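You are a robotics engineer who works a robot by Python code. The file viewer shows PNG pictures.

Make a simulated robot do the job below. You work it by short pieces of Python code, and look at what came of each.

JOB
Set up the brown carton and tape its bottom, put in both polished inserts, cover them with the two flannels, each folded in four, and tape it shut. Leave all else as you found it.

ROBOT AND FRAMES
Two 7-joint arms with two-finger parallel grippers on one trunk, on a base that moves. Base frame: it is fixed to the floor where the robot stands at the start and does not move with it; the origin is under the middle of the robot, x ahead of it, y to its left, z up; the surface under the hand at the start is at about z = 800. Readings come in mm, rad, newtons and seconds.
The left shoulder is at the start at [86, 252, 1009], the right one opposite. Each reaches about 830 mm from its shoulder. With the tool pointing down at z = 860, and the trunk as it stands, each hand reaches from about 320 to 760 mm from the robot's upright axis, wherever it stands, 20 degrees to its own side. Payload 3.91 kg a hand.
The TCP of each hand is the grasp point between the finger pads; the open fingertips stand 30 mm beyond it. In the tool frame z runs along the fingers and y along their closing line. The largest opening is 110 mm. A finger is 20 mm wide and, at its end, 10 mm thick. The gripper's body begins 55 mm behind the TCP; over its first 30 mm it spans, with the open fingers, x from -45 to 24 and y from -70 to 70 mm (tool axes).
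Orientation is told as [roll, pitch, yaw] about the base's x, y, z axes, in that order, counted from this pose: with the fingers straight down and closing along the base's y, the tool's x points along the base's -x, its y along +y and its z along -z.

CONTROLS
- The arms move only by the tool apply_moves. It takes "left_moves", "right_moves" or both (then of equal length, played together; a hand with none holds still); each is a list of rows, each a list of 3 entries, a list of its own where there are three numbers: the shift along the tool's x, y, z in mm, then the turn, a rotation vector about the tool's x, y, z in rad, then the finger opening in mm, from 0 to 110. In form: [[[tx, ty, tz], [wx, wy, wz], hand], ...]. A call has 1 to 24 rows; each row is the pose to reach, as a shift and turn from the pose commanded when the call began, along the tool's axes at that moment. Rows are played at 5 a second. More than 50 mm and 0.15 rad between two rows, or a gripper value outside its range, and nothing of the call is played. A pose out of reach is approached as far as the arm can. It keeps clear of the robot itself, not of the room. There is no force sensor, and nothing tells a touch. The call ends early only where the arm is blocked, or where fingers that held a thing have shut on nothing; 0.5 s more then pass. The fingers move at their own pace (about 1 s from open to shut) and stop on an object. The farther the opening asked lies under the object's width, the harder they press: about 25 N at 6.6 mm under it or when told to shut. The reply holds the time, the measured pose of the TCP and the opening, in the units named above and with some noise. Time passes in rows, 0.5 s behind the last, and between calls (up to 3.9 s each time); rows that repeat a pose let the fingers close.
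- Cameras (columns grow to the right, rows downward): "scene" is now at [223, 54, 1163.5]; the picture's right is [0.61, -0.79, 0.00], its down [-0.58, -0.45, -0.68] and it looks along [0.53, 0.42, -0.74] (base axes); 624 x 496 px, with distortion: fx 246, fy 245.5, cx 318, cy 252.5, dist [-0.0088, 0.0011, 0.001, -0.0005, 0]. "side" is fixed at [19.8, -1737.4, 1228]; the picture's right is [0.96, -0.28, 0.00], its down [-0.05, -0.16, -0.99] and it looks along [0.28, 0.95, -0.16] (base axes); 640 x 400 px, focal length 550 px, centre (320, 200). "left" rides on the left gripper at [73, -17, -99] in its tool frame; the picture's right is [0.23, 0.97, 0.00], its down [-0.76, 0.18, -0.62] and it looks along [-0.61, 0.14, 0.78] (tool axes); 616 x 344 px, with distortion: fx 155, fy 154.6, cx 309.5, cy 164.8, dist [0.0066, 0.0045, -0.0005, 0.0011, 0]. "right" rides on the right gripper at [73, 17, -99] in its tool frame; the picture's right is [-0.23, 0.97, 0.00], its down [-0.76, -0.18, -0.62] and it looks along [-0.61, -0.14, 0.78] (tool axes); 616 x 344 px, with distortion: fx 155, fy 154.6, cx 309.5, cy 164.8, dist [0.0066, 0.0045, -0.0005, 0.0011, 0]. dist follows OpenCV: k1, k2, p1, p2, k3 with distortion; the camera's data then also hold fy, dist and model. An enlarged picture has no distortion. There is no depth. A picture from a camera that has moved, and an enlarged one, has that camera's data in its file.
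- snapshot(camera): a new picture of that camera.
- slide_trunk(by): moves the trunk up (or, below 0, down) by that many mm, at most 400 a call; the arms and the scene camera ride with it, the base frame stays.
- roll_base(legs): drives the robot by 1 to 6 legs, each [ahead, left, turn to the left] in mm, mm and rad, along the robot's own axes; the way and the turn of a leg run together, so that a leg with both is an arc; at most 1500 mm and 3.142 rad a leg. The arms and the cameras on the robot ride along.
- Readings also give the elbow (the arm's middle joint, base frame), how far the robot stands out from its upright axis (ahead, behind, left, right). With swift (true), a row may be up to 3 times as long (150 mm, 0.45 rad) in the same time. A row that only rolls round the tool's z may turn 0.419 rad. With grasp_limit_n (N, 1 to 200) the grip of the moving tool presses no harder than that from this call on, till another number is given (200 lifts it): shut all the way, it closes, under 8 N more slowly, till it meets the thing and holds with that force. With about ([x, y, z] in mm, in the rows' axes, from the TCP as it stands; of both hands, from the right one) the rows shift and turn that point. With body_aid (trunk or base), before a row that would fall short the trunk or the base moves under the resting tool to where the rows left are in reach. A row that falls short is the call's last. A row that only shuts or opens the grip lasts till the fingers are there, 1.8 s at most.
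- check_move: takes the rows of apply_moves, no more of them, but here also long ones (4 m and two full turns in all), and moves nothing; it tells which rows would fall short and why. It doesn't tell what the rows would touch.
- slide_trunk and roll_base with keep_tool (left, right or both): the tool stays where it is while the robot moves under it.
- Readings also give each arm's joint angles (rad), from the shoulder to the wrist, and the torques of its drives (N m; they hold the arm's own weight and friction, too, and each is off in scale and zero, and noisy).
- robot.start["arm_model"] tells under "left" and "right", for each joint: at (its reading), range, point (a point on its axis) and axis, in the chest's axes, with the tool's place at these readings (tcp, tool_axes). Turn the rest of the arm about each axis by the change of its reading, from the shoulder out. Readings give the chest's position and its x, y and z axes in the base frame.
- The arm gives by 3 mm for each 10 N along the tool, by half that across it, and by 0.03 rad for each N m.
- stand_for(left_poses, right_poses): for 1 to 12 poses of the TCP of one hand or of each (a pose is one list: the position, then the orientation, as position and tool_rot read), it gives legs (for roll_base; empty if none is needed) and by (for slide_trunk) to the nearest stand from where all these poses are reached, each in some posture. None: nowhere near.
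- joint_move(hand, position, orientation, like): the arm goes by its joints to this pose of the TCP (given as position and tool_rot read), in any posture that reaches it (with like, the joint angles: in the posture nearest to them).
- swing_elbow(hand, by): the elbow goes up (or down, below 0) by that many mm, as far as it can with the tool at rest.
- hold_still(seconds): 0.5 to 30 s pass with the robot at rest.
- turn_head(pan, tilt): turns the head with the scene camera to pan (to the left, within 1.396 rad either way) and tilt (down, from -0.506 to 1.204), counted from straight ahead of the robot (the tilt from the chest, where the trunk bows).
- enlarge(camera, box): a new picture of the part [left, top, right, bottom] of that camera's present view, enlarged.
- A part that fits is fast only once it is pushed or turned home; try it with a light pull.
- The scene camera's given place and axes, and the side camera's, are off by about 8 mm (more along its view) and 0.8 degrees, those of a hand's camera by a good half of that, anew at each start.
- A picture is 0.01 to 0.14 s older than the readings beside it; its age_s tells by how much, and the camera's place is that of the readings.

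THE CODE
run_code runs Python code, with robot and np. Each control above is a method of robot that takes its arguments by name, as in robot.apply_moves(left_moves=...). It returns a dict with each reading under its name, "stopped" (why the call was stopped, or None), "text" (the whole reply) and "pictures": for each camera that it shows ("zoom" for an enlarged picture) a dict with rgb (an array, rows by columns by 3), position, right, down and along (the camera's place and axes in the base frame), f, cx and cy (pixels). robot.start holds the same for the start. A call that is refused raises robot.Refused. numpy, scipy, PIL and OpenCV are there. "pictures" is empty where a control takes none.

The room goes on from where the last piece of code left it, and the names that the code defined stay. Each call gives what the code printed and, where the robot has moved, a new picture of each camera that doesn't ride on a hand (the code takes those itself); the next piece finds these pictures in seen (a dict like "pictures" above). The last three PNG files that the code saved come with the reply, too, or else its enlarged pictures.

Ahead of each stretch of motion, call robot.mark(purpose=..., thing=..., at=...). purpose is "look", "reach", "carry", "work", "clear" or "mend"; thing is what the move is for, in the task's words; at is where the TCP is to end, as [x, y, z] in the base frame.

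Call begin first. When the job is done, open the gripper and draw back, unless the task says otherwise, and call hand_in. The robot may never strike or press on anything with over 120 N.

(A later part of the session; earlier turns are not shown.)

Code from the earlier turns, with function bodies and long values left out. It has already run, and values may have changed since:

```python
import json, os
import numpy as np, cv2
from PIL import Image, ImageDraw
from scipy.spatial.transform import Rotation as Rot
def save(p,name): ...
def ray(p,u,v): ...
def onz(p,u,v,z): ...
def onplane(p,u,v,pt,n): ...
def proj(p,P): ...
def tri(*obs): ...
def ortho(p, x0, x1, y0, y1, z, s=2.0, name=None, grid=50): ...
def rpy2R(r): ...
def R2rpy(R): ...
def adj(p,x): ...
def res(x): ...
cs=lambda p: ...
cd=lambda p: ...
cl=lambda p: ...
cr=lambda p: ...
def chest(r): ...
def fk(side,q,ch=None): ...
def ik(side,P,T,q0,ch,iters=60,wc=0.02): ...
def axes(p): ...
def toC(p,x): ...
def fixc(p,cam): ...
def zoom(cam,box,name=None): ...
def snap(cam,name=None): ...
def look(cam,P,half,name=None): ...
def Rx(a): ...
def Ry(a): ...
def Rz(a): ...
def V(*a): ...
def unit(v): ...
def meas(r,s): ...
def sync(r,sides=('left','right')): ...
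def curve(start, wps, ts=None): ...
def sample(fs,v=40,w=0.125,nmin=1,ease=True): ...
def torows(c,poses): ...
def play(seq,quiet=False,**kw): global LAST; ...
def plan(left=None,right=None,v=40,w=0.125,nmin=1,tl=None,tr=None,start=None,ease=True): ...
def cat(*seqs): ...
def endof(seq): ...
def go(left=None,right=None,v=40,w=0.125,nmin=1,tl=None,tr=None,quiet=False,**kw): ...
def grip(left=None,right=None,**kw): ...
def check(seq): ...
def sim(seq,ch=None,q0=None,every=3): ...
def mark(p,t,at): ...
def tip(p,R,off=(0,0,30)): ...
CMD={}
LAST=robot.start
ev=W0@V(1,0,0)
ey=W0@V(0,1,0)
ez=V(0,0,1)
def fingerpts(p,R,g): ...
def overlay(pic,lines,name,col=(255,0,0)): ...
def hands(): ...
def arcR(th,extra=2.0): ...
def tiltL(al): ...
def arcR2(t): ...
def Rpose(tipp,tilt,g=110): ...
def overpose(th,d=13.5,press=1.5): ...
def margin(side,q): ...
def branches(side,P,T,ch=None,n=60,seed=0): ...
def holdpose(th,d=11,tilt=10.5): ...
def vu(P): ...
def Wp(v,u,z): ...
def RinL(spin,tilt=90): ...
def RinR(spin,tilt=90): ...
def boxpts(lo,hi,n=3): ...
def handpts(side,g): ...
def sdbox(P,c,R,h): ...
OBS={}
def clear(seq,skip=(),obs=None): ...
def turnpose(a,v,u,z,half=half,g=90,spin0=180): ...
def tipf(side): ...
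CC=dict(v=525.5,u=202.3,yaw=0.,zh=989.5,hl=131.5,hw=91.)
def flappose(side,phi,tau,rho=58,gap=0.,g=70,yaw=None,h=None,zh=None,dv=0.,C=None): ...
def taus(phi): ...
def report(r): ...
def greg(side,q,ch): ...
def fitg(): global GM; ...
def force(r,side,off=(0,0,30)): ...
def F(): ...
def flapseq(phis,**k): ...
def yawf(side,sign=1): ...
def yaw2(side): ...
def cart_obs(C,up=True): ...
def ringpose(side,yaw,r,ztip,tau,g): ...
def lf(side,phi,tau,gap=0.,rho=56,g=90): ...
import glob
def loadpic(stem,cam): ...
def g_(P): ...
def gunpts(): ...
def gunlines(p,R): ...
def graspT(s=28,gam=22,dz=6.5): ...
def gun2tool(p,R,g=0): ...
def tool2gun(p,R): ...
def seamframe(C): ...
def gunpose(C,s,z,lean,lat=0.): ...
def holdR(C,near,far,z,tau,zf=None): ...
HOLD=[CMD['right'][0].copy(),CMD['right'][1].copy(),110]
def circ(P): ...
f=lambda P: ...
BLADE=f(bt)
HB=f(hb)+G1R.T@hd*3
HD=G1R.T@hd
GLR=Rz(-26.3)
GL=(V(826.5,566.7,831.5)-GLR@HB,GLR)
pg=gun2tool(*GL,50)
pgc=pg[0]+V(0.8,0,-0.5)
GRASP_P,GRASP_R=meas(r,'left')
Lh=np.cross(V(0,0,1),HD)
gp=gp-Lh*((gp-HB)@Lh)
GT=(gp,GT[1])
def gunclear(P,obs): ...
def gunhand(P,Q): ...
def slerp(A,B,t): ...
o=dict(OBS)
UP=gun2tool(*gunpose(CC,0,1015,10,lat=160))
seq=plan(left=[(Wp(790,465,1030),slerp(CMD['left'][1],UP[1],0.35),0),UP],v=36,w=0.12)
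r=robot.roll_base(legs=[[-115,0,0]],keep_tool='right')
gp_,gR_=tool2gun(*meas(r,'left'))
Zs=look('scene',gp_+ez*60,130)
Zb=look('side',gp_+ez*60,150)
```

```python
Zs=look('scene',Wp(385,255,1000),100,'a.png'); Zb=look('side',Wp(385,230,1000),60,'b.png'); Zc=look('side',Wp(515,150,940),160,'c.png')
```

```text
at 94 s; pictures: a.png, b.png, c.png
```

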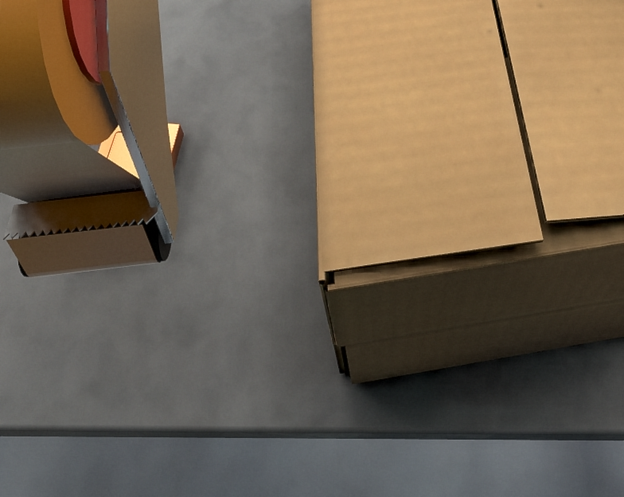

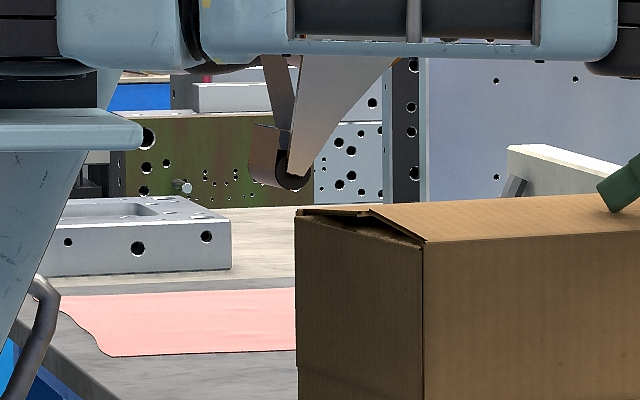

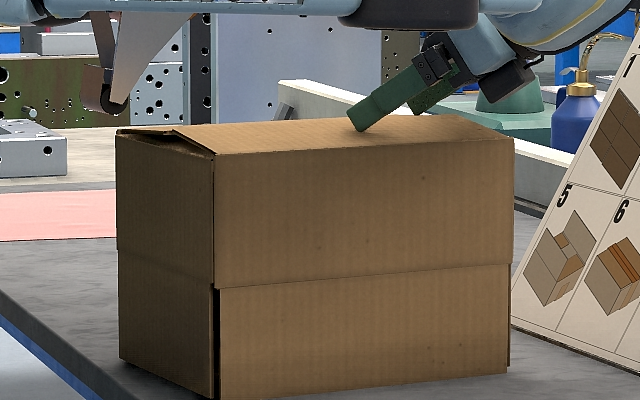

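```python
for n,s_,d_ in [('bladeL',(3,238),(252,125)),('bladeR',(147,221),(277,129)),('wallNL',(327,290),(295,217)),('flapL',(542,240),(360,211)),('flapR',(547,220),(369,208))]:
    P,e=tri((Zs,*s_),(Zb,*d_)); print(n,vu(P),e)
print('model blade',vu(gp_+gR_@(BLADE+V(0,0,25))),vu(gp_+gR_@(BLADE-V(0,0,25))))
Pr=gp_+gR_@V(0,0,-27); print('roller R end',vu(onplane(Zb,292,174,Pr+ey*4,ey)),vu(Pr))
Z=look('scene',Wp(520,176,1000),170,'a.png')
```

```text
bladeL [ 375.6  364.  1038.3] [0.7, 0.7]
bladeR [ 380.   313.1 1040.1] [1.6, 1.6]
wallNL [372.4 249.7 990.3] [0.0, 0.0]
flapL [ 388.6  162.4 1002.5] [0.9, 0.9]
flapR [ 394.5  160.1 1004.6] [0.2, 0.2]
model blade [ 372.4  359.1 1043.4] [ 377.8  309.4 1043.4]
roller R end [ 387.5  312.3 1010.6] [ 386.   308.3 1016.4]
at 94 s; pictures: a.png
```

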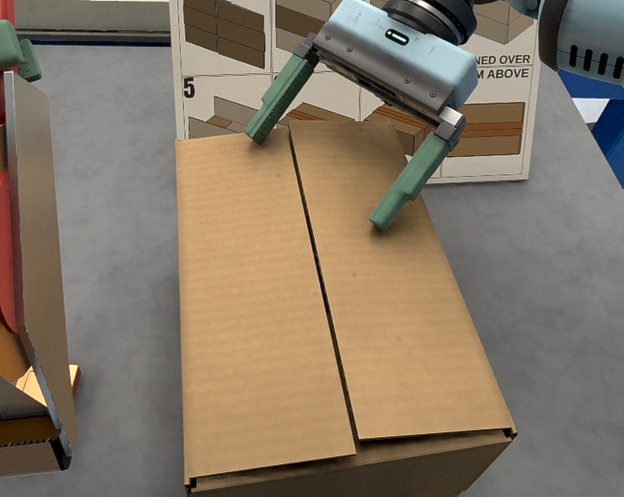

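```python
off=Wp(2.3,4.3,-4.8); GT=(GT[0]-gR_.T@off,GT[1]); gp_,gR_=tool2gun(*meas(LAST,'left'))
Pp=gp_+gR_@V(0,0,-30)
Zb2=look('side',gp_+ez*30,40); overlay(Zb2,gunlines(gp_,gR_),'a.png')
for uv in [(287,172),(303,177),(310,168),(345,113),(394,59),(302,57),(290,125)]:
    print(uv,gR_.T@(onplane(Zb,*uv,Pp,gR_[:,2])-gp_))
# outline from the scene picture of the lying dispenser
Zs3=look('scene',gp_+ez*90,130,'b.png')
for f in sorted(glob.glob('pics/*zoom.json'))[-60:]:
    d=json.load(open(f))
    if abs(d['position'][2]-1100)<60 and d['position'][1]>500: print(f,d['position'],d['f'])
```

```text
(287, 172) [ -0.2  -5.3 -30. ]
(303, 177) [ -2.   6. -30.]
(310, 168) [  4.4   9.9 -30. ]
(345, 113) [ 42.7  28.  -30. ]
(394, 59) [ 82.  56. -30.]
(302, 57) [ 73.8  -7.  -30. ]
(290, 125) [ 29.8  -8.1 -30. ]
pics/282_zoom.json [698.7, 587.1, 1090.3] 902.2
pics/284_zoom.json [698.7, 587.1, 1090.3] 351.8
pics/290_zoom.json [867.7, 606.4, 1089.4] 384.4
pics/293_zoom.json [867.7, 606.4, 1089.4] 384.4
pics/298_zoom.json [867.7, 606.4, 1089.4] 531.8
pics/300_zoom.json [867.7, 606.4, 1089.4] 384.4
at 94 s; pictures: a.png, b.png
```

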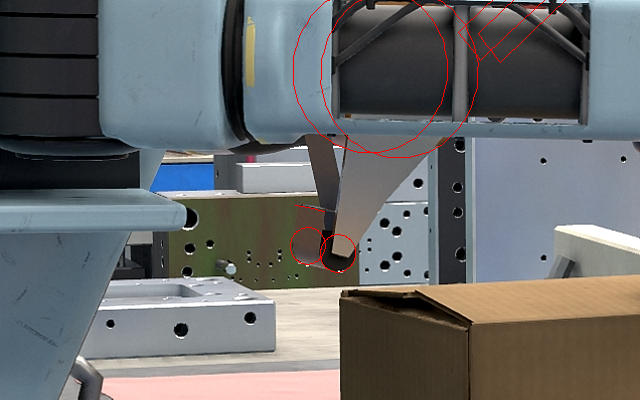

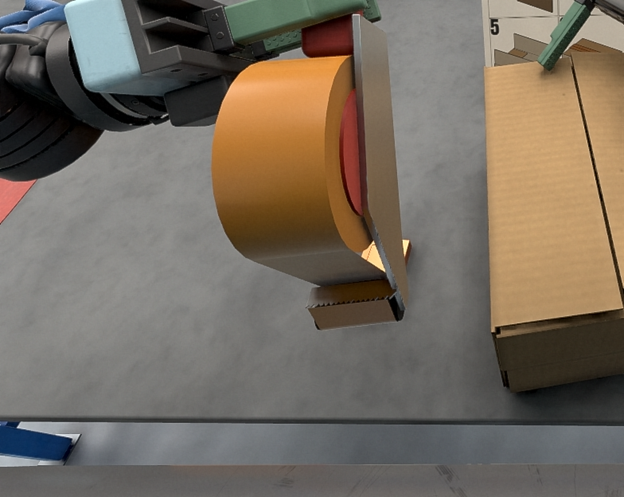

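```python
sf=vu(onz(Z,290,130,1003)); sn=vu(onz(Z,357,448,1003)); nr=vu(onz(Z,511,439,991)); nl=V(372.4,249.7,990.3)
print(sn,sf,nr, np.degrees(np.arctan2((sf-sn)[1],(sf-sn)[0])), np.degrees(np.arctan2((nl-nr)[1],(nl-nr)[0])))
mid=(nl+nr)/2; yw=np.degrees(np.arctan2((sf-sn)[1],(sf-sn)[0])); print(mid)
CC.update(yaw=90+yw); dvu=V(np.cos(np.radians(yw)),np.sin(np.radians(yw)),0); cen=(sf+sn)/2; CC.update(v=cen[0],u=cen[1]); SN=(mid-cen)@dvu; print(CC,SN)
def G(s,z,lean,lat=0.): return gun2tool(*gunpose(CC,s,z,lean,lat))
A=G(SN-12-8,945,-28)
seq=plan(left=[G(SN-45,1005,-12,lat=90),G(SN-32,965,-26,lat=12),A],v=30,w=0.1)
n=len(seq['left']); hp=[CMD['right'][0]-ez*4.5,CMD['right'][1],110]; seq['right']=[hp]*n
o=dict(OBS); o.update(cart_obs(dict(CC,zh=994),False)); gunclear(seq['left'],o); clear(seq,obs=o)
full=cat(seq,plan(left=[G(SN-10,1000,-26),G(-80,1007,-10),G(0,1007,0),G(140,1007,5),G(146,945,8)],start=endof(seq))); check(full); sim({'left':full['left']},every=4)
```

```text
[ 390.3  161.6 1003. ] [ 636.9  187.1 1003. ] [399.3  72.5 991. ] 5.91507962928385 98.63415738381846
[385.9 161.1 990.6]
{'v': np.float64(513.5901939731843), 'u': np.float64(174.33791595761824), 'yaw': np.float64(95.91507962928385), 'zh': 990.0, 'hl': 130.5, 'hw': 91.0} -128.4198783245783
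gun {'box/roller': (3.4, 10), 'box/roll': (28.7, 10)}
left {}
right {'box/f': (-5, 0), 'box/body': (18, 0)}
hand-hand 157 10
left 25 left hand would fall short: row 3, 4, 5, 6, 7, 8, 9, 10, 11, 12, 13 (row 3: joint 4 at its end (1 is at the shoulder); short by 8.0 mm and 0.017 rad; another posture of the arm reaches the last pose; with body_aid the robot looks for a place from which the rows are in reach)
right 25 every row is in reach
left 0 p [ 463.  399. 1169.] err 0 0.00 [1.23, 1.23, -0.77, 2.37, -0.25, 0.23, -0.55] elbow [ 186.  796. 1077.] wrist [ 390.  571. 1136.]
left 2 p [ 420.  368. 1186.] err 12 0.06 [1.23, 1.17, -0.73, 2.46, -0.47, 0.21, -0.42] elbow [ 199.  789. 1066.] wrist [ 373.  547. 1148.]
left 3 p [ 401.  348. 1190.] err 23 0.11 [1.19, 1.06, -0.67, 2.46, -0.74, 0.26, -0.23] elbow [ 219.  775. 1042.] wrist [ 376.  532. 1150.]
left 4 p [ 383.  326. 1193.] err 32 0.15 [1.18, 0.94, -0.65, 2.46, -0.97, 0.31, -0.11] elbow [ 242.  754. 1016.] wrist [ 380.  512. 1150.]
left 5 p [ 370.  302. 1194.] err 38 0.18 [1.23, 0.85, -0.73, 2.46, -1.12, 0.3, -0.08] elbow [ 266.  734. 1006.] wrist [ 381.  485. 1147.]
left 6 p [ 361.  275. 1191.] err 41 0.19 [1.35, 0.8, -0.91, 2.46, -1.26, 0.19, -0.07] elbow [ 292.  723. 1017.] wrist [ 380.  454. 1140.]
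left 7 p [ 354.  249. 1184.] err 40 0.18 [1.76, 0.82, -1.43, 2.46, -1.42, -0.19, 0.02] elbow [ 328.  726. 1098.] wrist [ 374.  422. 1126.]
left 8 p [ 350.  224. 1172.] err 37 0.16 [1.89, 0.71, -1.64, 2.46, -1.22, -0.38, -0.3] elbow [ 357.  701. 1121.] wrist [ 363.  392. 1109.]
left 9 p [ 352.  205. 1153.] err 28 0.12 [1.88, 0.63, -1.72, 2.46, -1.12, -0.48, -0.54] elbow [ 374.  680. 1114.] wrist [ 351.  373. 1089.]
left 10 p [ 356.  201. 1144.] err 23 0.10 [1.84, 0.62, -1.71, 2.46, -1.08, -0.48, -0.62] elbow [ 373.  677. 1102.] wrist [ 347.  370. 1080.]
left 11 p [ 359.  201. 1167.] err 25 0.11 [1.93, 0.62, -1.69, 2.46, -1.01, -0.48, -0.57] elbow [ 377.  678. 1130.] wrist [ 354.  371. 1107.]
left 12 p [ 376.  205. 1198.] err 20 0.08 [2.08, 0.65, -1.67, 2.46, -0.85, -0.47, -0.52] elbow [ 372.  685. 1171.] wrist [ 361.  377. 1147.]
left 16 p [ 530.  236. 1187.] err 0 0.00 [1.81, 0.69, -1.37, 2.13, -0.75, -0.11, -0.3] elbow [ 358.  697. 1106.] wrist [ 465.  410. 1147.]
left 20 p [ 683.  267. 1174.] err 0 0.00 [1.6, 0.44, -0.99, 1.52, -0.74, 0.42, -0.38] elbow [ 387.  629. 1045.] wrist [ 614.  440. 1138.]
left 24 p [ 758.  283. 1101.] err 0 0.00 [1.54, 0.25, -0.88, 1.05, -0.66, 0.7, -0.6] elbow [ 402.  570. 1023.] wrist [ 685.  455. 1068.]
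at 94 s; pictures: scene, side
```

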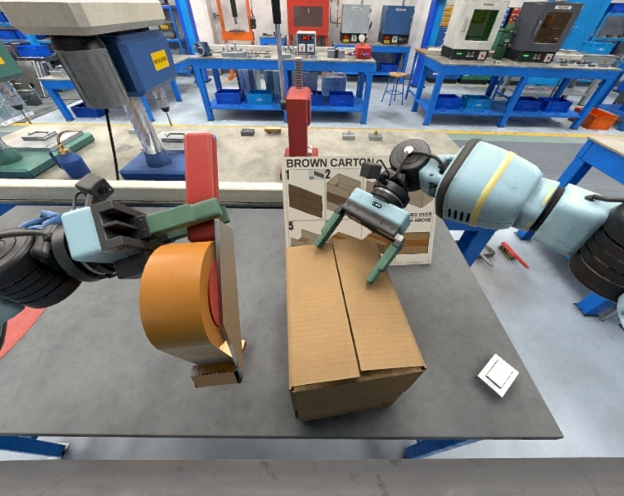

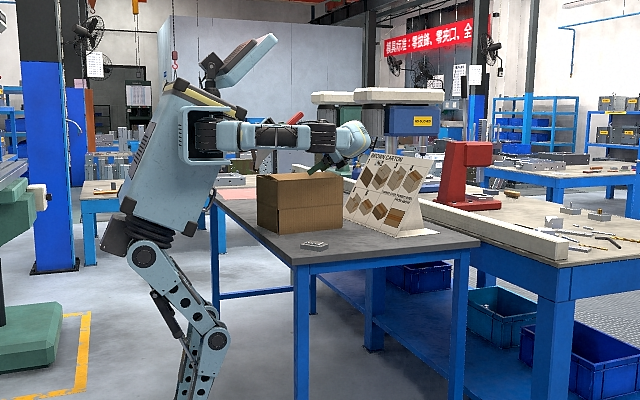

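```python
mark('carry','tape dispenser',A[0])
r=robot.roll_base(legs=[[-5,75,0]],keep_tool='right'); sync(r,['left']); report(r); F()
seq=plan(left=[G(SN-20,1005,-10,lat=135),G(SN-30,965,-25,lat=20),A],v=32,w=0.1)
n=len(seq['left']); hp=[CMD['right'][0]-ez*4.5,CMD['right'][1],110]; seq['right']=[hp]*n
gunclear(seq['left'],o)
full=cat(seq,plan(left=[G(SN-10,1000,-26),G(-80,1007,-10),G(0,1007,0),G(140,1007,5),G(146,945,8)],start=endof(seq))); check(full); sim({'left':full['left']},every=4)
```

```text
left at [ 463.7  481.1 1162.6] gap 22.0 dev [0. 0. 0.] rotdev [0. 0. 0.] q [1.23, 1.22, -0.78, 2.32, -0.24, 0.27, -0.54]
right at [ 578.2  212.1 1029. ] gap 110.0 dev [3.2 3.4 6.7] rotdev [10.6 18.6 11.3] q [1.98, 0.58, -1.59, 1.23, -0.61, 1.67, -1.7]
F ('left', array([-0.9,  0.9, -2.6])) ('right', array([ 0. , -0.6,  5.8]))
gun {'box/roller': (3.4, 11), 'box/roll': (28.7, 11)}
left 26 left hand would fall short: row 4, 5, 6, 7, 8, 9, 10, 11, 12 (row 4: joint 4 at its end (1 is at the shoulder); short by 11.0 mm and 0.017 rad; another posture of the arm reaches the last pose; with body_aid the robot looks for a place from which the rows are in reach)
right 26 every row is in reach
left 0 p [ 454.  468. 1169.] err 0 0.00 [1.26, 1.21, -0.81, 2.37, -0.27, 0.22, -0.54] elbow [ 180.  866. 1076.] wrist [ 381.  640. 1136.]
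left 2 p [ 424.  420. 1184.] err 9 0.04 [1.4, 1.1, -0.93, 2.43, -0.53, 0.12, -0.41] elbow [ 216.  853. 1071.] wrist [ 372.  597. 1145.]
left 3 p [ 411.  394. 1188.] err 16 0.08 [1.45, 1.02, -0.97, 2.43, -0.8, 0.1, -0.22] elbow [ 242.  840. 1065.] wrist [ 375.  574. 1147.]
left 4 p [ 398.  368. 1191.] err 22 0.10 [1.54, 0.94, -1.09, 2.43, -1.07, 0.04, -0.03] elbow [ 268.  826. 1070.] wrist [ 376.  547. 1147.]
left 5 p [ 387.  341. 1191.] err 25 0.11 [1.82, 0.89, -1.4, 2.43, -1.22, -0.15, 0.07] elbow [ 298.  816. 1115.] wrist [ 373.  518. 1145.]
left 6 p [ 377.  314. 1189.] err 27 0.12 [2.0, 0.79, -1.62, 2.43, -1.12, -0.33, -0.08] elbow [ 327.  793. 1151.] wrist [ 368.  488. 1139.]
left 7 p [ 367.  287. 1185.] err 27 0.11 [2.07, 0.67, -1.72, 2.43, -1.0, -0.47, -0.26] elbow [ 354.  764. 1166.] wrist [ 358.  457. 1132.]
left 8 p [ 359.  259. 1178.] err 24 0.10 [2.07, 0.55, -1.76, 2.43, -0.89, -0.58, -0.46] elbow [ 378.  731. 1168.] wrist [ 344.  428. 1122.]
left 9 p [ 353.  232. 1168.] err 17 0.06 [2.03, 0.44, -1.75, 2.43, -0.77, -0.67, -0.68] elbow [ 396.  700. 1155.] wrist [ 328.  401. 1113.]
left 12 p [ 359.  201. 1167.] err 0 0.00 [1.99, 0.35, -1.7, 2.43, -0.59, -0.74, -0.94] elbow [ 408.  671. 1145.] wrist [ 312.  379. 1119.]
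left 16 p [ 492.  228. 1193.] err 0 0.00 [1.86, 0.47, -1.44, 2.12, -0.42, -0.31, -0.73] elbow [ 389.  707. 1114.] wrist [ 430.  403. 1150.]
left 20 p [ 644.  260. 1176.] err 0 0.00 [1.74, 0.37, -1.24, 1.57, -0.41, 0.16, -0.64] elbow [ 396.  677. 1079.] wrist [ 576.  433. 1139.]
left 24 p [ 757.  282. 1116.] err 0 0.00 [1.68, 0.12, -1.09, 0.91, -0.4, 0.6, -0.77] elbow [ 413.  599. 1060.] wrist [ 685.  455. 1083.]
left 25 p [ 758.  283. 1101.] err 0 0.00 [1.65, 0.11, -1.08, 0.89, -0.4, 0.62, -0.79] elbow [ 411.  596. 1052.] wrist [ 685.  455. 1068.]
at 96 s; pictures: scene, side
```

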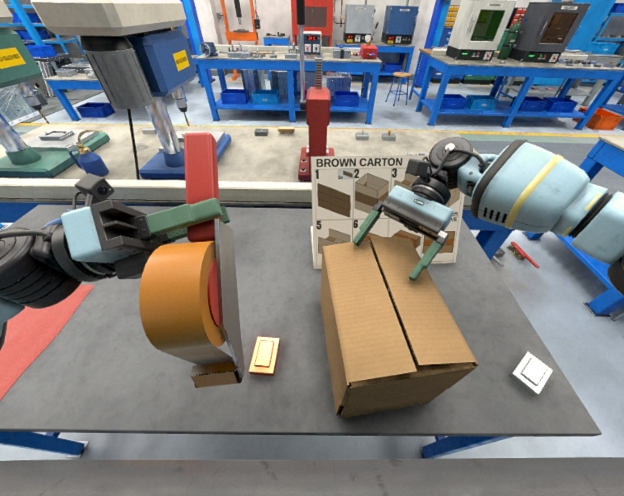

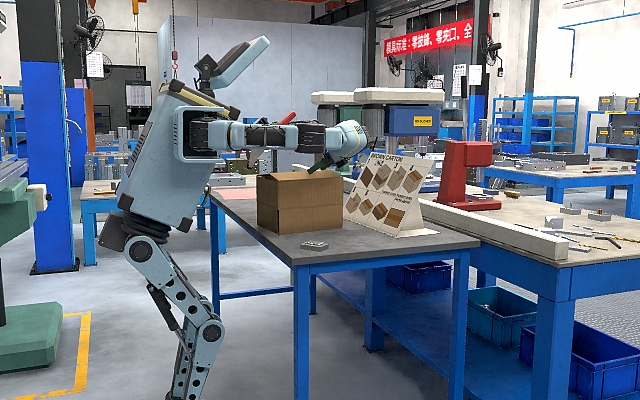

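```python
for ln,gap,z in[(-28,8,945),(-26,6,945),(-25,5,945),(-25,-3,945),(-25,-3,990)]:
    A=G(SN-12-gap,z,ln)
    seq=plan(left=[G(SN-25,1015,10,lat=110),G(SN-28,1008,0,lat=15),G(SN-24,975,-18,lat=0),A],v=32,w=0.1)
    print(ln,gap,z); check(seq)
sim(seq,every=3)
```

```text
-28 8 945
left 14 every row is in reach
-26 6 945
left 14 every row is in reach
-25 5 945
left 14 every row is in reach
-25 -3 945
left 14 every row is in reach
-25 -3 990
left 14 every row is in reach
left 0 p [ 462.  463. 1163.] err 0 0.00 [1.3, 1.19, -0.86, 2.35, -0.29, 0.21, -0.5] elbow [ 188.  864. 1074.] wrist [ 387.  635. 1131.]
left 3 p [ 452.  373. 1165.] err 0 0.00 [1.69, 0.98, -1.31, 2.42, -0.39, -0.15, -0.43] elbow [ 270.  832. 1097.] wrist [ 378.  545. 1133.]
left 6 p [ 443.  283. 1172.] err 0 0.00 [1.85, 0.67, -1.47, 2.39, -0.31, -0.43, -0.57] elbow [ 352.  763. 1112.] wrist [ 371.  456. 1139.]
left 9 p [ 418.  218. 1176.] err 0 0.00 [1.86, 0.44, -1.52, 2.34, -0.37, -0.58, -0.8] elbow [ 393.  698. 1111.] wrist [ 355.  392. 1135.]
left 12 p [ 379.  205. 1180.] err 0 0.00 [1.88, 0.38, -1.55, 2.4, -0.43, -0.63, -1.03] elbow [ 401.  682. 1115.] wrist [ 329.  382. 1133.]
left 13 p [ 377.  205. 1188.] err 0 0.00 [1.9, 0.38, -1.54, 2.4, -0.41, -0.63, -1.07] elbow [ 402.  681. 1121.] wrist [ 328.  382. 1141.]
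at 96 s; pictures: scene, side
```

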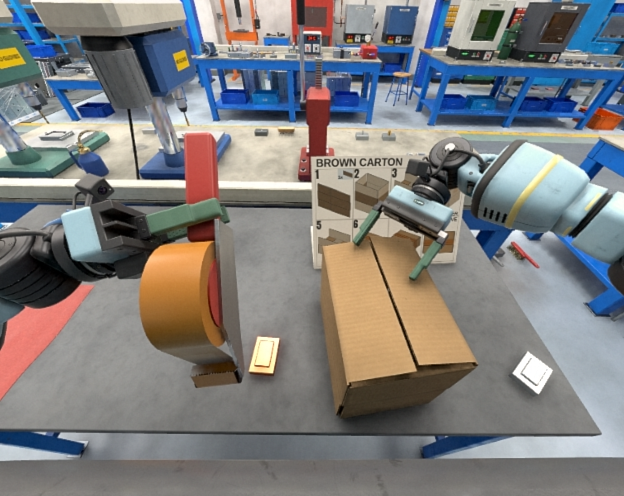

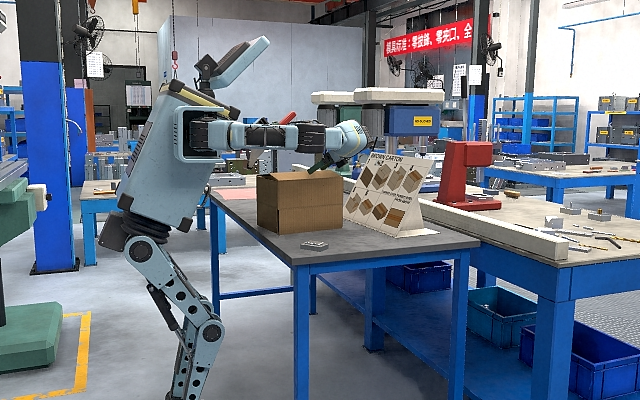

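```python
p,R=meas(LAST,'right'); CMD['right']=[p-ez*3,R,110]
A=G(SN-12-7,945,-28)
seq=plan(left=[G(SN-25,1018,10,lat=110),G(SN-29,1010,0,lat=15),G(SN-26,975,-19,lat=0),A],v=32,w=0.1)
n=len(seq['left']); hp=[HOLD[0]+V(1.5,1.5,-2),HOLD[1],110]
seq['right']=plan(right=[hp],nmin=3)['right']; seq['right']+=[hp]*(n-len(seq['right']))
mark('carry','tape dispenser',A[0])
r=play(seq); F()
def gunviews(half=45,dz=15):
    gp_,gR_=tool2gun(*meas(LAST,'left')); print('roller',vu(gp_))
    Zb=look('side',gp_+ez*dz,half); overlay(Zb,gunlines(gp_,gR_)[:2],'a.png'); Zs=look('scene',gp_+ez*dz,110,'b.png'); snap('right','c.png'); return Zb,Zs
Zb,Zs=gunviews()
```

```text
rows 14
left at [ 356.8  201.  1144. ] gap 22.0 dev [-0.4 -0.   0.2] rotdev [ 0.2  0.7 -2.2] q [1.89, 0.35, -1.71, 2.42, -0.64, -0.72, -1.0]
right at [ 576.9  211.  1023.3] gap 110.0 dev [-0.4  1.1  6.7] rotdev [2.3 8.6 1.1] q [1.98, 0.59, -1.59, 1.25, -0.62, 1.65, -1.69]
F ('left', array([ 0.2,  0.5, -4.2])) ('right', array([ 0.7, -1.4,  8.4]))
roller [366.4 159.3 945.2]
at 99 s; pictures: scene, side, a.png, b.png, c.png
```

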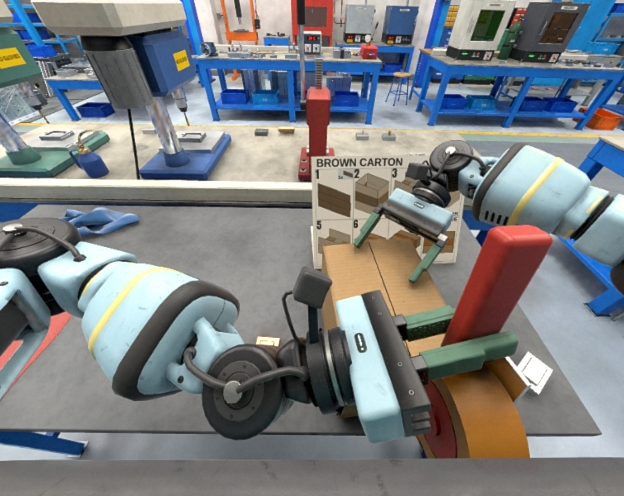

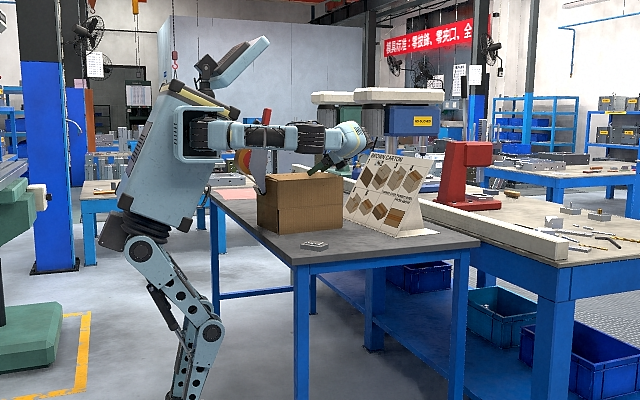

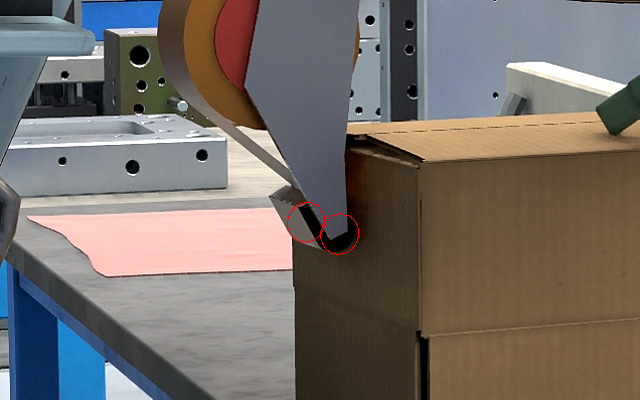

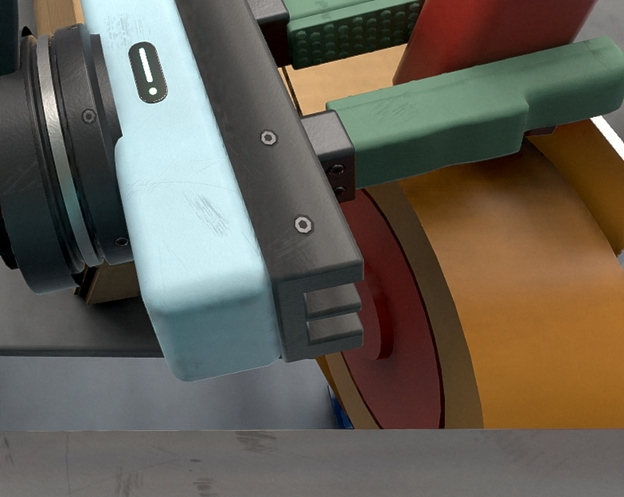

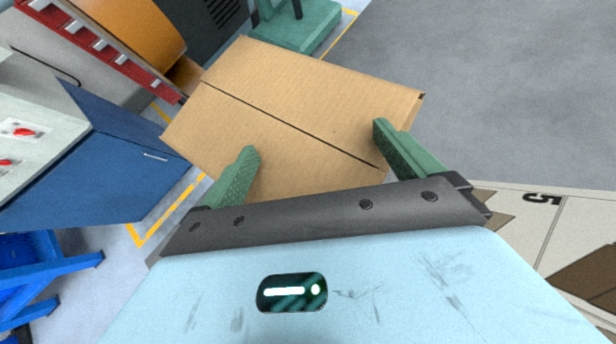

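```python
hp=[CMD['right'][0]-ez*4,CMD['right'][1],110]
B=G(SN-12+4,945,-28)
mark('work','tape on the bottom',B[0])
r=go(left=[B],right=[hp],nmin=3); F(); print(r['left_joint torques'])
Zb,Zs=gunviews()
```

```text
rows 3
left at [ 366.8  203.5 1143.6] gap 22.0 dev [-1.2  0.3 -0.2] rotdev [-4.4 15.8 -1.1] q [1.87, 0.37, -1.69, 2.4, -0.66, -0.68, -0.97]
right at [ 577.   211.2 1021. ] gap 110.0 dev [-0.3  1.3  8.4] rotdev [4.  9.8 0.3] q [1.97, 0.59, -1.59, 1.24, -0.62, 1.65, -1.7]
F ('left', array([-1.4,  0.2, -4.7])) ('right', array([ 1.6, -2. , 11.8]))
[14.45, 0.17, 10.71, 0.73, -1.29, -0.9, -0.38]
roller [373.5 160.1 945. ]
at 100 s; pictures: scene, side, a.png, b.png, c.png
```

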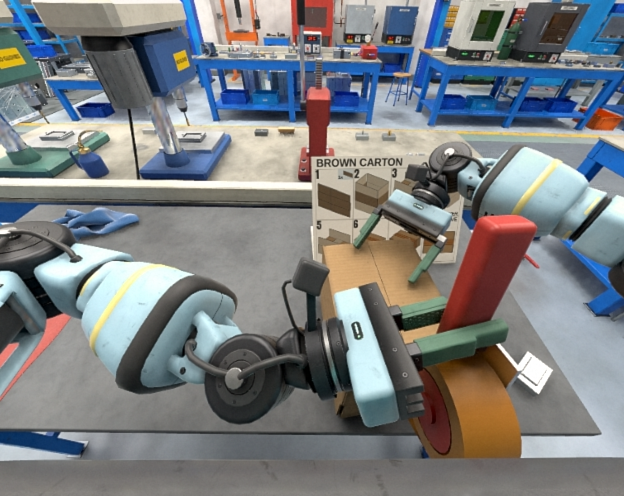

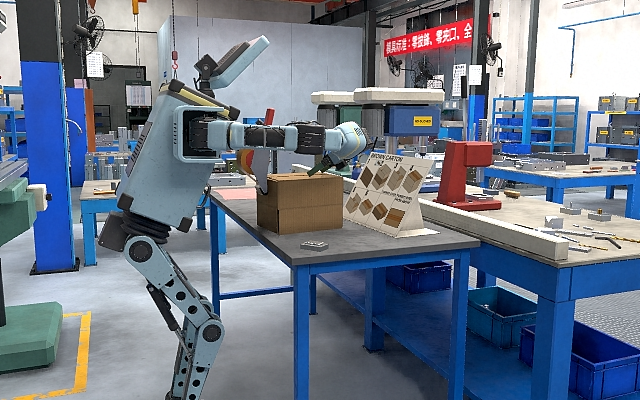

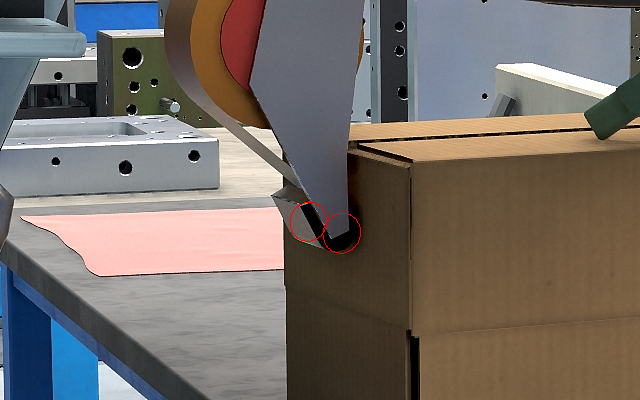

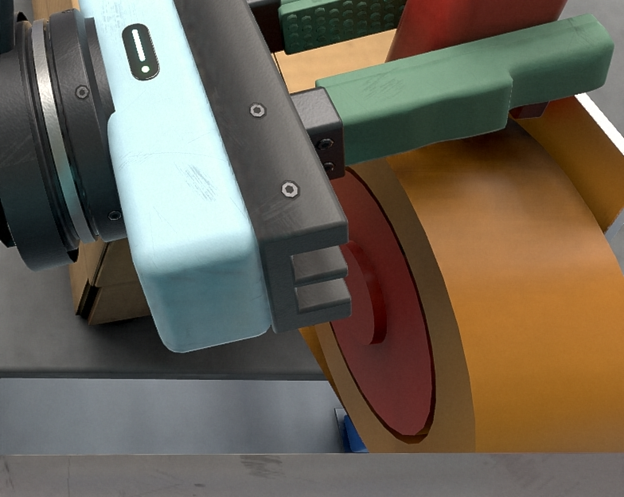

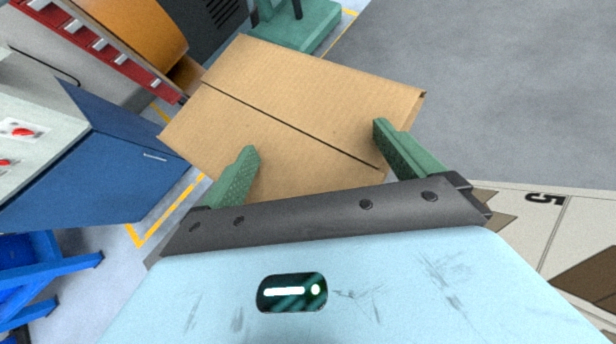

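```python
B2=G(SN-12+4.5,982,-28)
mark('work','tape on the bottom',B2[0])
r=go(left=[B2],right=[CMD['right']],v=10); F(); print(r['left_joint torques'])
Zb,Zs=gunviews(dz=-10)
```

```text
rows 5
left at [ 367.3  203.6 1180.9] gap 22.0 dev [-1.2  0.3  0.1] rotdev [-4.9 19.1 -4.5] q [1.99, 0.37, -1.65, 2.42, -0.53, -0.7, -0.94]
right at [ 577.   211.3 1020.9] gap 110.0 dev [-0.3  1.4  8.3] rotdev [ 3.8 12.4 -0.2] q [1.97, 0.59, -1.59, 1.24, -0.62, 1.65, -1.7]
F ('left', array([-1.8,  2.2, -6.2])) ('right', array([ 1. , -1.5, 11.3]))
[15.61, 0.3, 10.86, -0.88, -1.36, -1.07, -0.56]
roller [373.3 160.2 982.3]
at 101 s; pictures: scene, side, a.png, b.png, c.png
```

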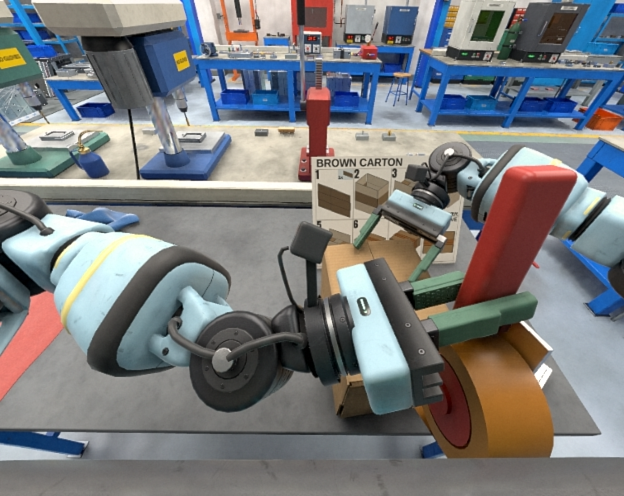

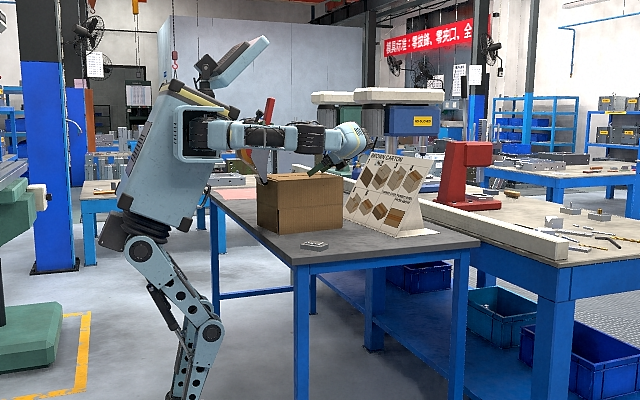

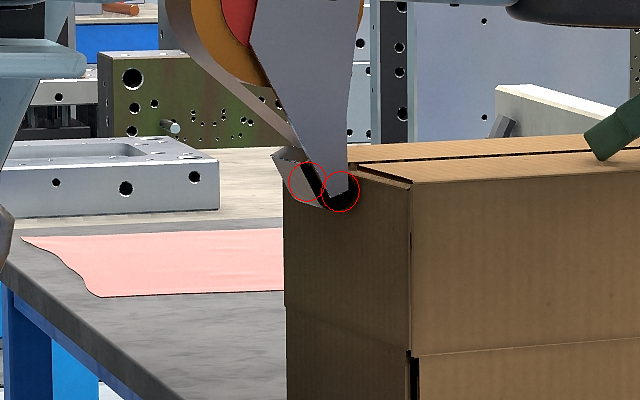

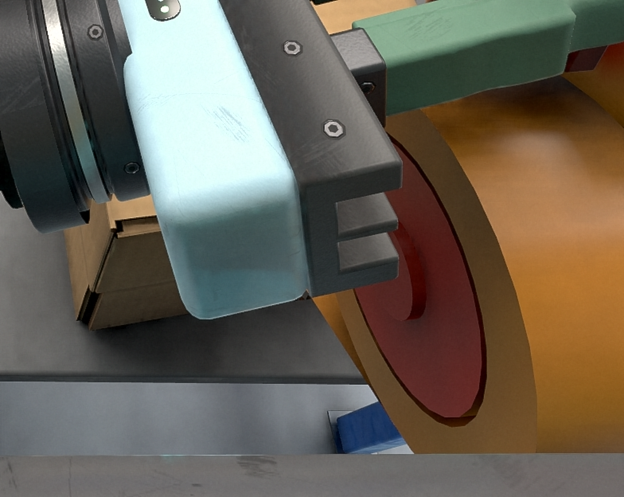

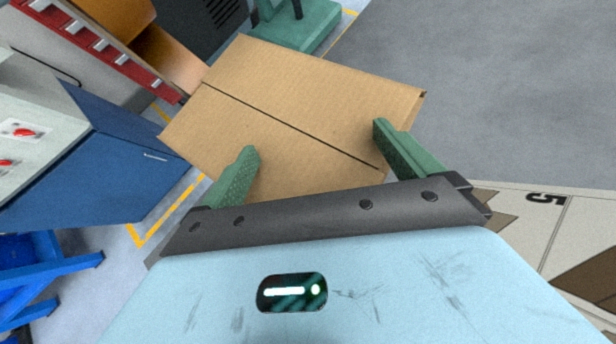

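```python
def bright(p,name,gam=0.55,crop=None,sc=1):
    a=np.array(p['rgb']).astype(float)
    if crop: a=a[crop[1]:crop[3],crop[0]:crop[2]]
    I=Image.fromarray((255*(a/255)**gam).astype(np.uint8)); I=I.resize((I.size[0]*sc,I.size[1]*sc),Image.BICUBIC); I.save(name)
bright(Zb,'a.png',0.5,(250,110,440,330),4)
gp_,gR_=tool2gun(*meas(LAST,'left'))
bright(look('right',gp_+ez*20,50),'b.png',0.7)
```

```text
at 101 s; pictures: a.png, b.png
```

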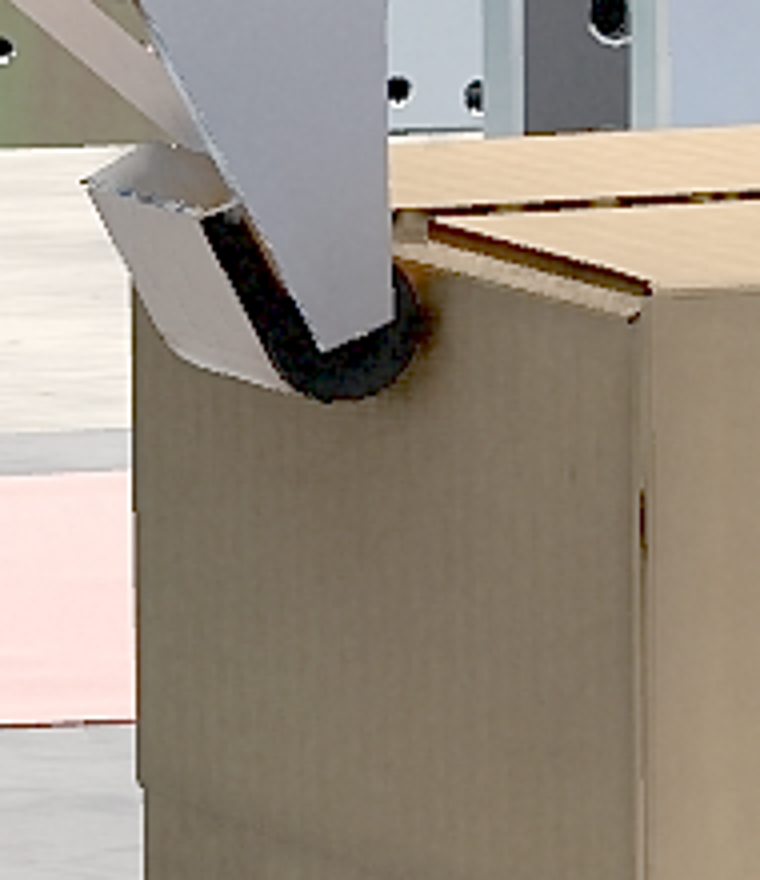

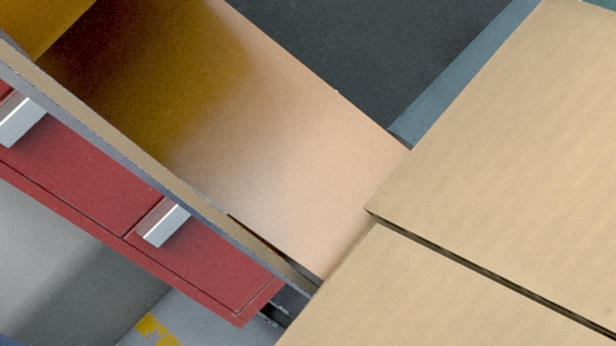

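```python
def G(s,z,lean,lat=0.,yaw=0.,roll=0.):
    p,R=gunpose(CC,s,z,lean,lat); c,d,l=seamframe(CC)
    return gun2tool(p,Rz(yaw)@Rot.from_rotvec(d*np.radians(roll)).as_matrix()@R)
S_=SN-12
mark('mend','tape on the bottom',G(S_+10,945,-28)[0])
r=go(left=[G(S_-4,965,-28,yaw=1.5),G(S_-2,946,-28,yaw=2.7),G(S_+10,945,-28,yaw=2.7)],right=[CMD['right']],v=10); F(); print(r['left_joint torques'])
Zb,Zs=gunviews(dz=0)
```

```text
rows 7
left at [ 371.   204.7 1143.6] gap 22.0 dev [-2.6 -0.1 -0.2] rotdev [-2.6 25.2 -2.9] q [1.89, 0.36, -1.71, 2.41, -0.63, -0.74, -0.99]
right at [ 576.5  210.9 1020.8] gap 110.0 dev [-0.8  1.   8.2] rotdev [ 1.9 12.7  0.2] q [1.97, 0.59, -1.59, 1.24, -0.62, 1.65, -1.7]
F ('left', array([-3. ,  1.2, -5.7])) ('right', array([ 0.2, -1.1, 10.4]))
[14.77, 0.86, 10.77, -0.47, -1.64, -1.15, -0.7]
roller [376.3 161.1 945. ]
at 103 s; pictures: scene, side, a.png, b.png, c.png
```

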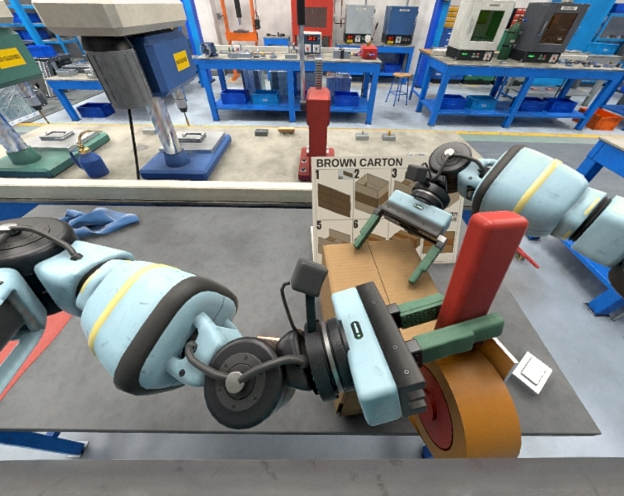

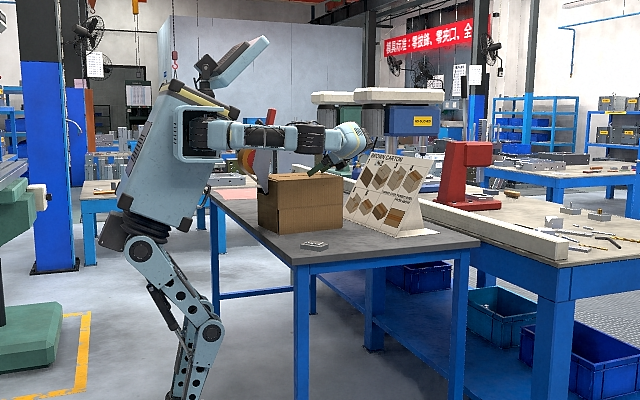

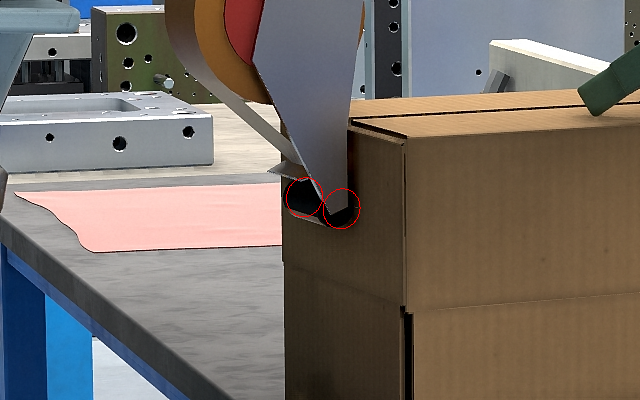

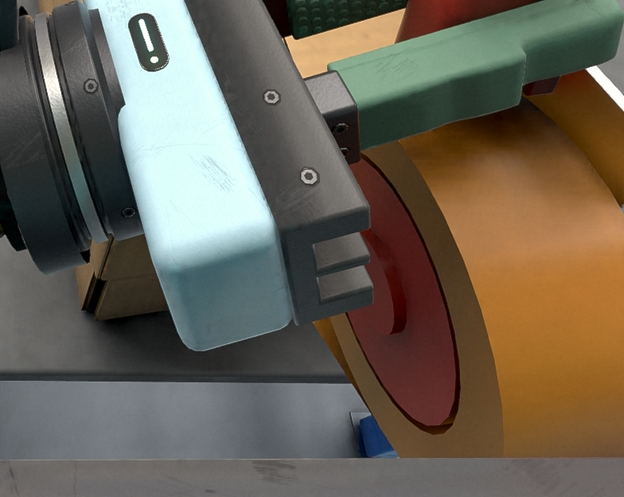

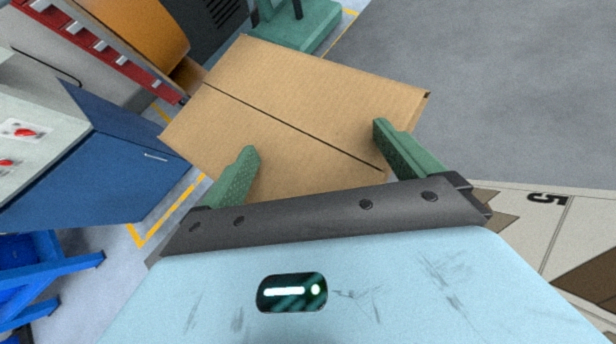

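```python
B2=G(S_+10.5,986,-28,yaw=2.2)
mark('work','tape on the bottom',B2[0])
r=go(left=[B2],right=[CMD['right']],v=10); F(); print(r['left_joint torques'])
Zb,Zs=gunviews(dz=-10); bright(Zb,'b.png',0.5,(230,90,460,350),3)
```

```text
rows 6
left at [ 371.9  204.5 1183.8] gap 22.0 dev [-2.2 -0.3 -1. ] rotdev [-4.6 25.3 -3. ] q [2.02, 0.36, -1.65, 2.42, -0.49, -0.74, -0.96]
right at [ 576.6  211.  1020.8] gap 110.0 dev [-0.7  1.1  8.2] rotdev [ 1.9 12.7  0.2] q [1.97, 0.59, -1.59, 1.25, -0.62, 1.65, -1.69]
F ('left', array([-3. ,  2.9, -6.7])) ('right', array([ 0.5, -0.7,  9.9]))
[15.5, 1.24, 10.64, -2.23, -1.74, -1.19, -0.83]
roller [377.  160.5 985.3]
at 105 s; pictures: scene, side, a.png, c.png, b.png
```

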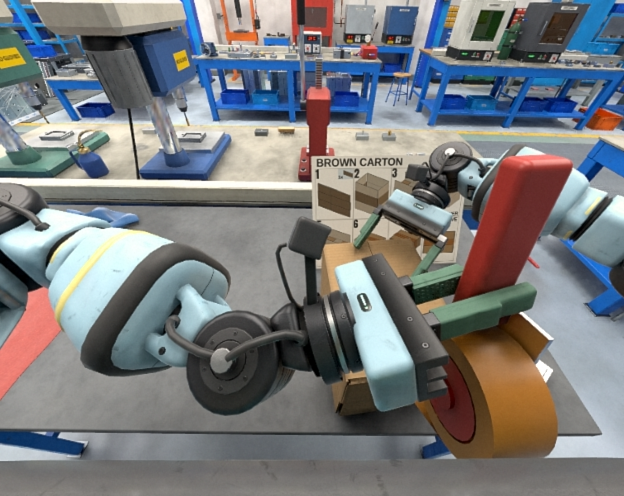

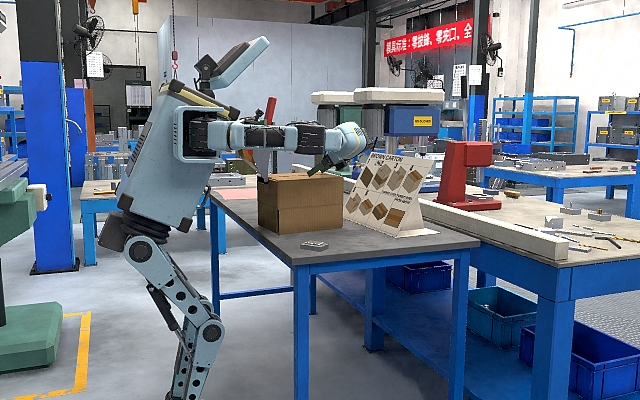

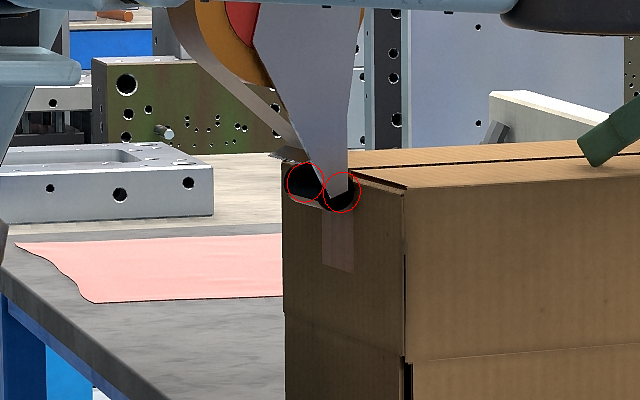

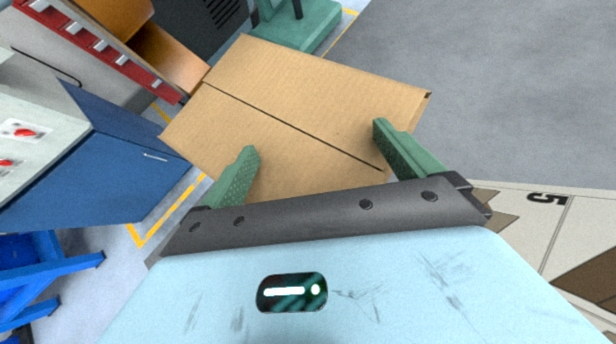

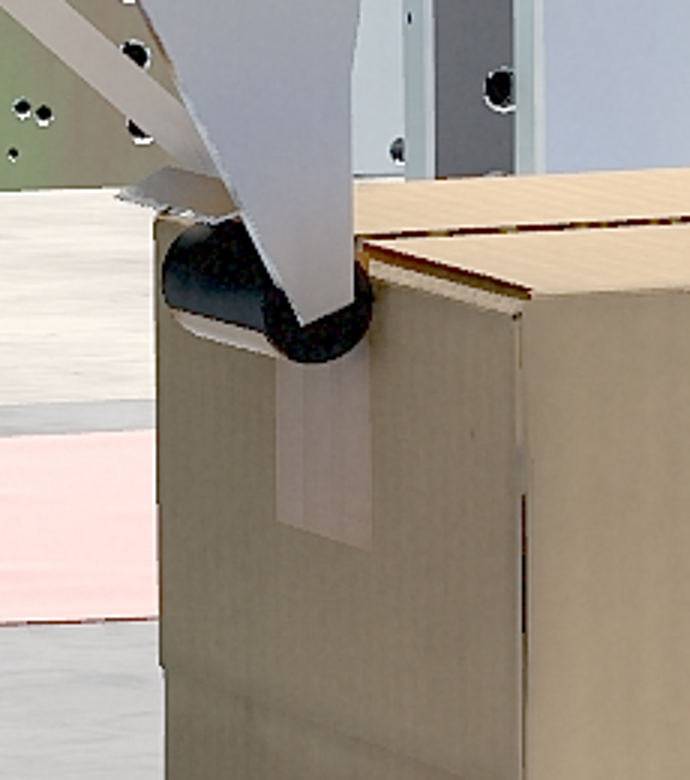

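```python
wp=[G(S_+11,996,-26,yaw=1.5),G(S_+14.5,1002.5,-22,yaw=0.8),G(S_+23,1005.5,-16),G(S_+42,1005.2,-10)]
s1=plan(left=wp,v=9,w=0.09,ease=False)
s2=plan(left=[G(-50,1005,-8),G(5,1005,-8)],v=18,start=endof(s1))
seq=cat(s1,s2); seq['right']=[CMD['right']]*len(seq['left'])
mR=[list(meas(LAST,'right'))+[110]]
gunhand([G(s,1005,-8) for s in range(-40,100,15)],mR*10); clear({'left':[G(s,1005,-8) for s in range(-40,100,15)],'right':mR*10},obs={'t':OBS['table']})
check(seq)
mark('work','tape on the bottom',seq['left'][-1][0])
r=play(seq); F(); print(r['left_joint torques'])
Zb=look('side',Wp(480,170,1000),110,'a.png'); Zs=look('scene',Wp(480,170,1000),140,'b.png'); snap('right','c.png');
```

```text
gun-right hand [41, 30, 20, 14, 7, 3, 1, 2, 3, 3]
left {}
right {}
hand-hand 6 6
left 19 every row is in reach
right 19 every row is in reach
rows 19
left at [ 572.5  246.  1190.5] gap 22.0 dev [-0.2  1.1  1.7] rotdev [-6.6 15.8 -4.3] q [1.77, 0.43, -1.31, 1.84, -0.49, -0.03, -0.66]
right at [ 576.9  210.5 1020.3] gap 110.0 dev [-0.4  0.6  7.7] rotdev [-6.7 11.8  0.3] q [1.97, 0.59, -1.59, 1.24, -0.63, 1.65, -1.69]
F ('left', array([-1.7,  2.9,  3.2])) ('right', array([-0.4, -1.9,  9.9]))
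[16.4, -0.89, 7.74, 0.43, -0.69, -0.15, -0.64]
at 109 s; pictures: scene, side, a.png, b.png, c.png
```

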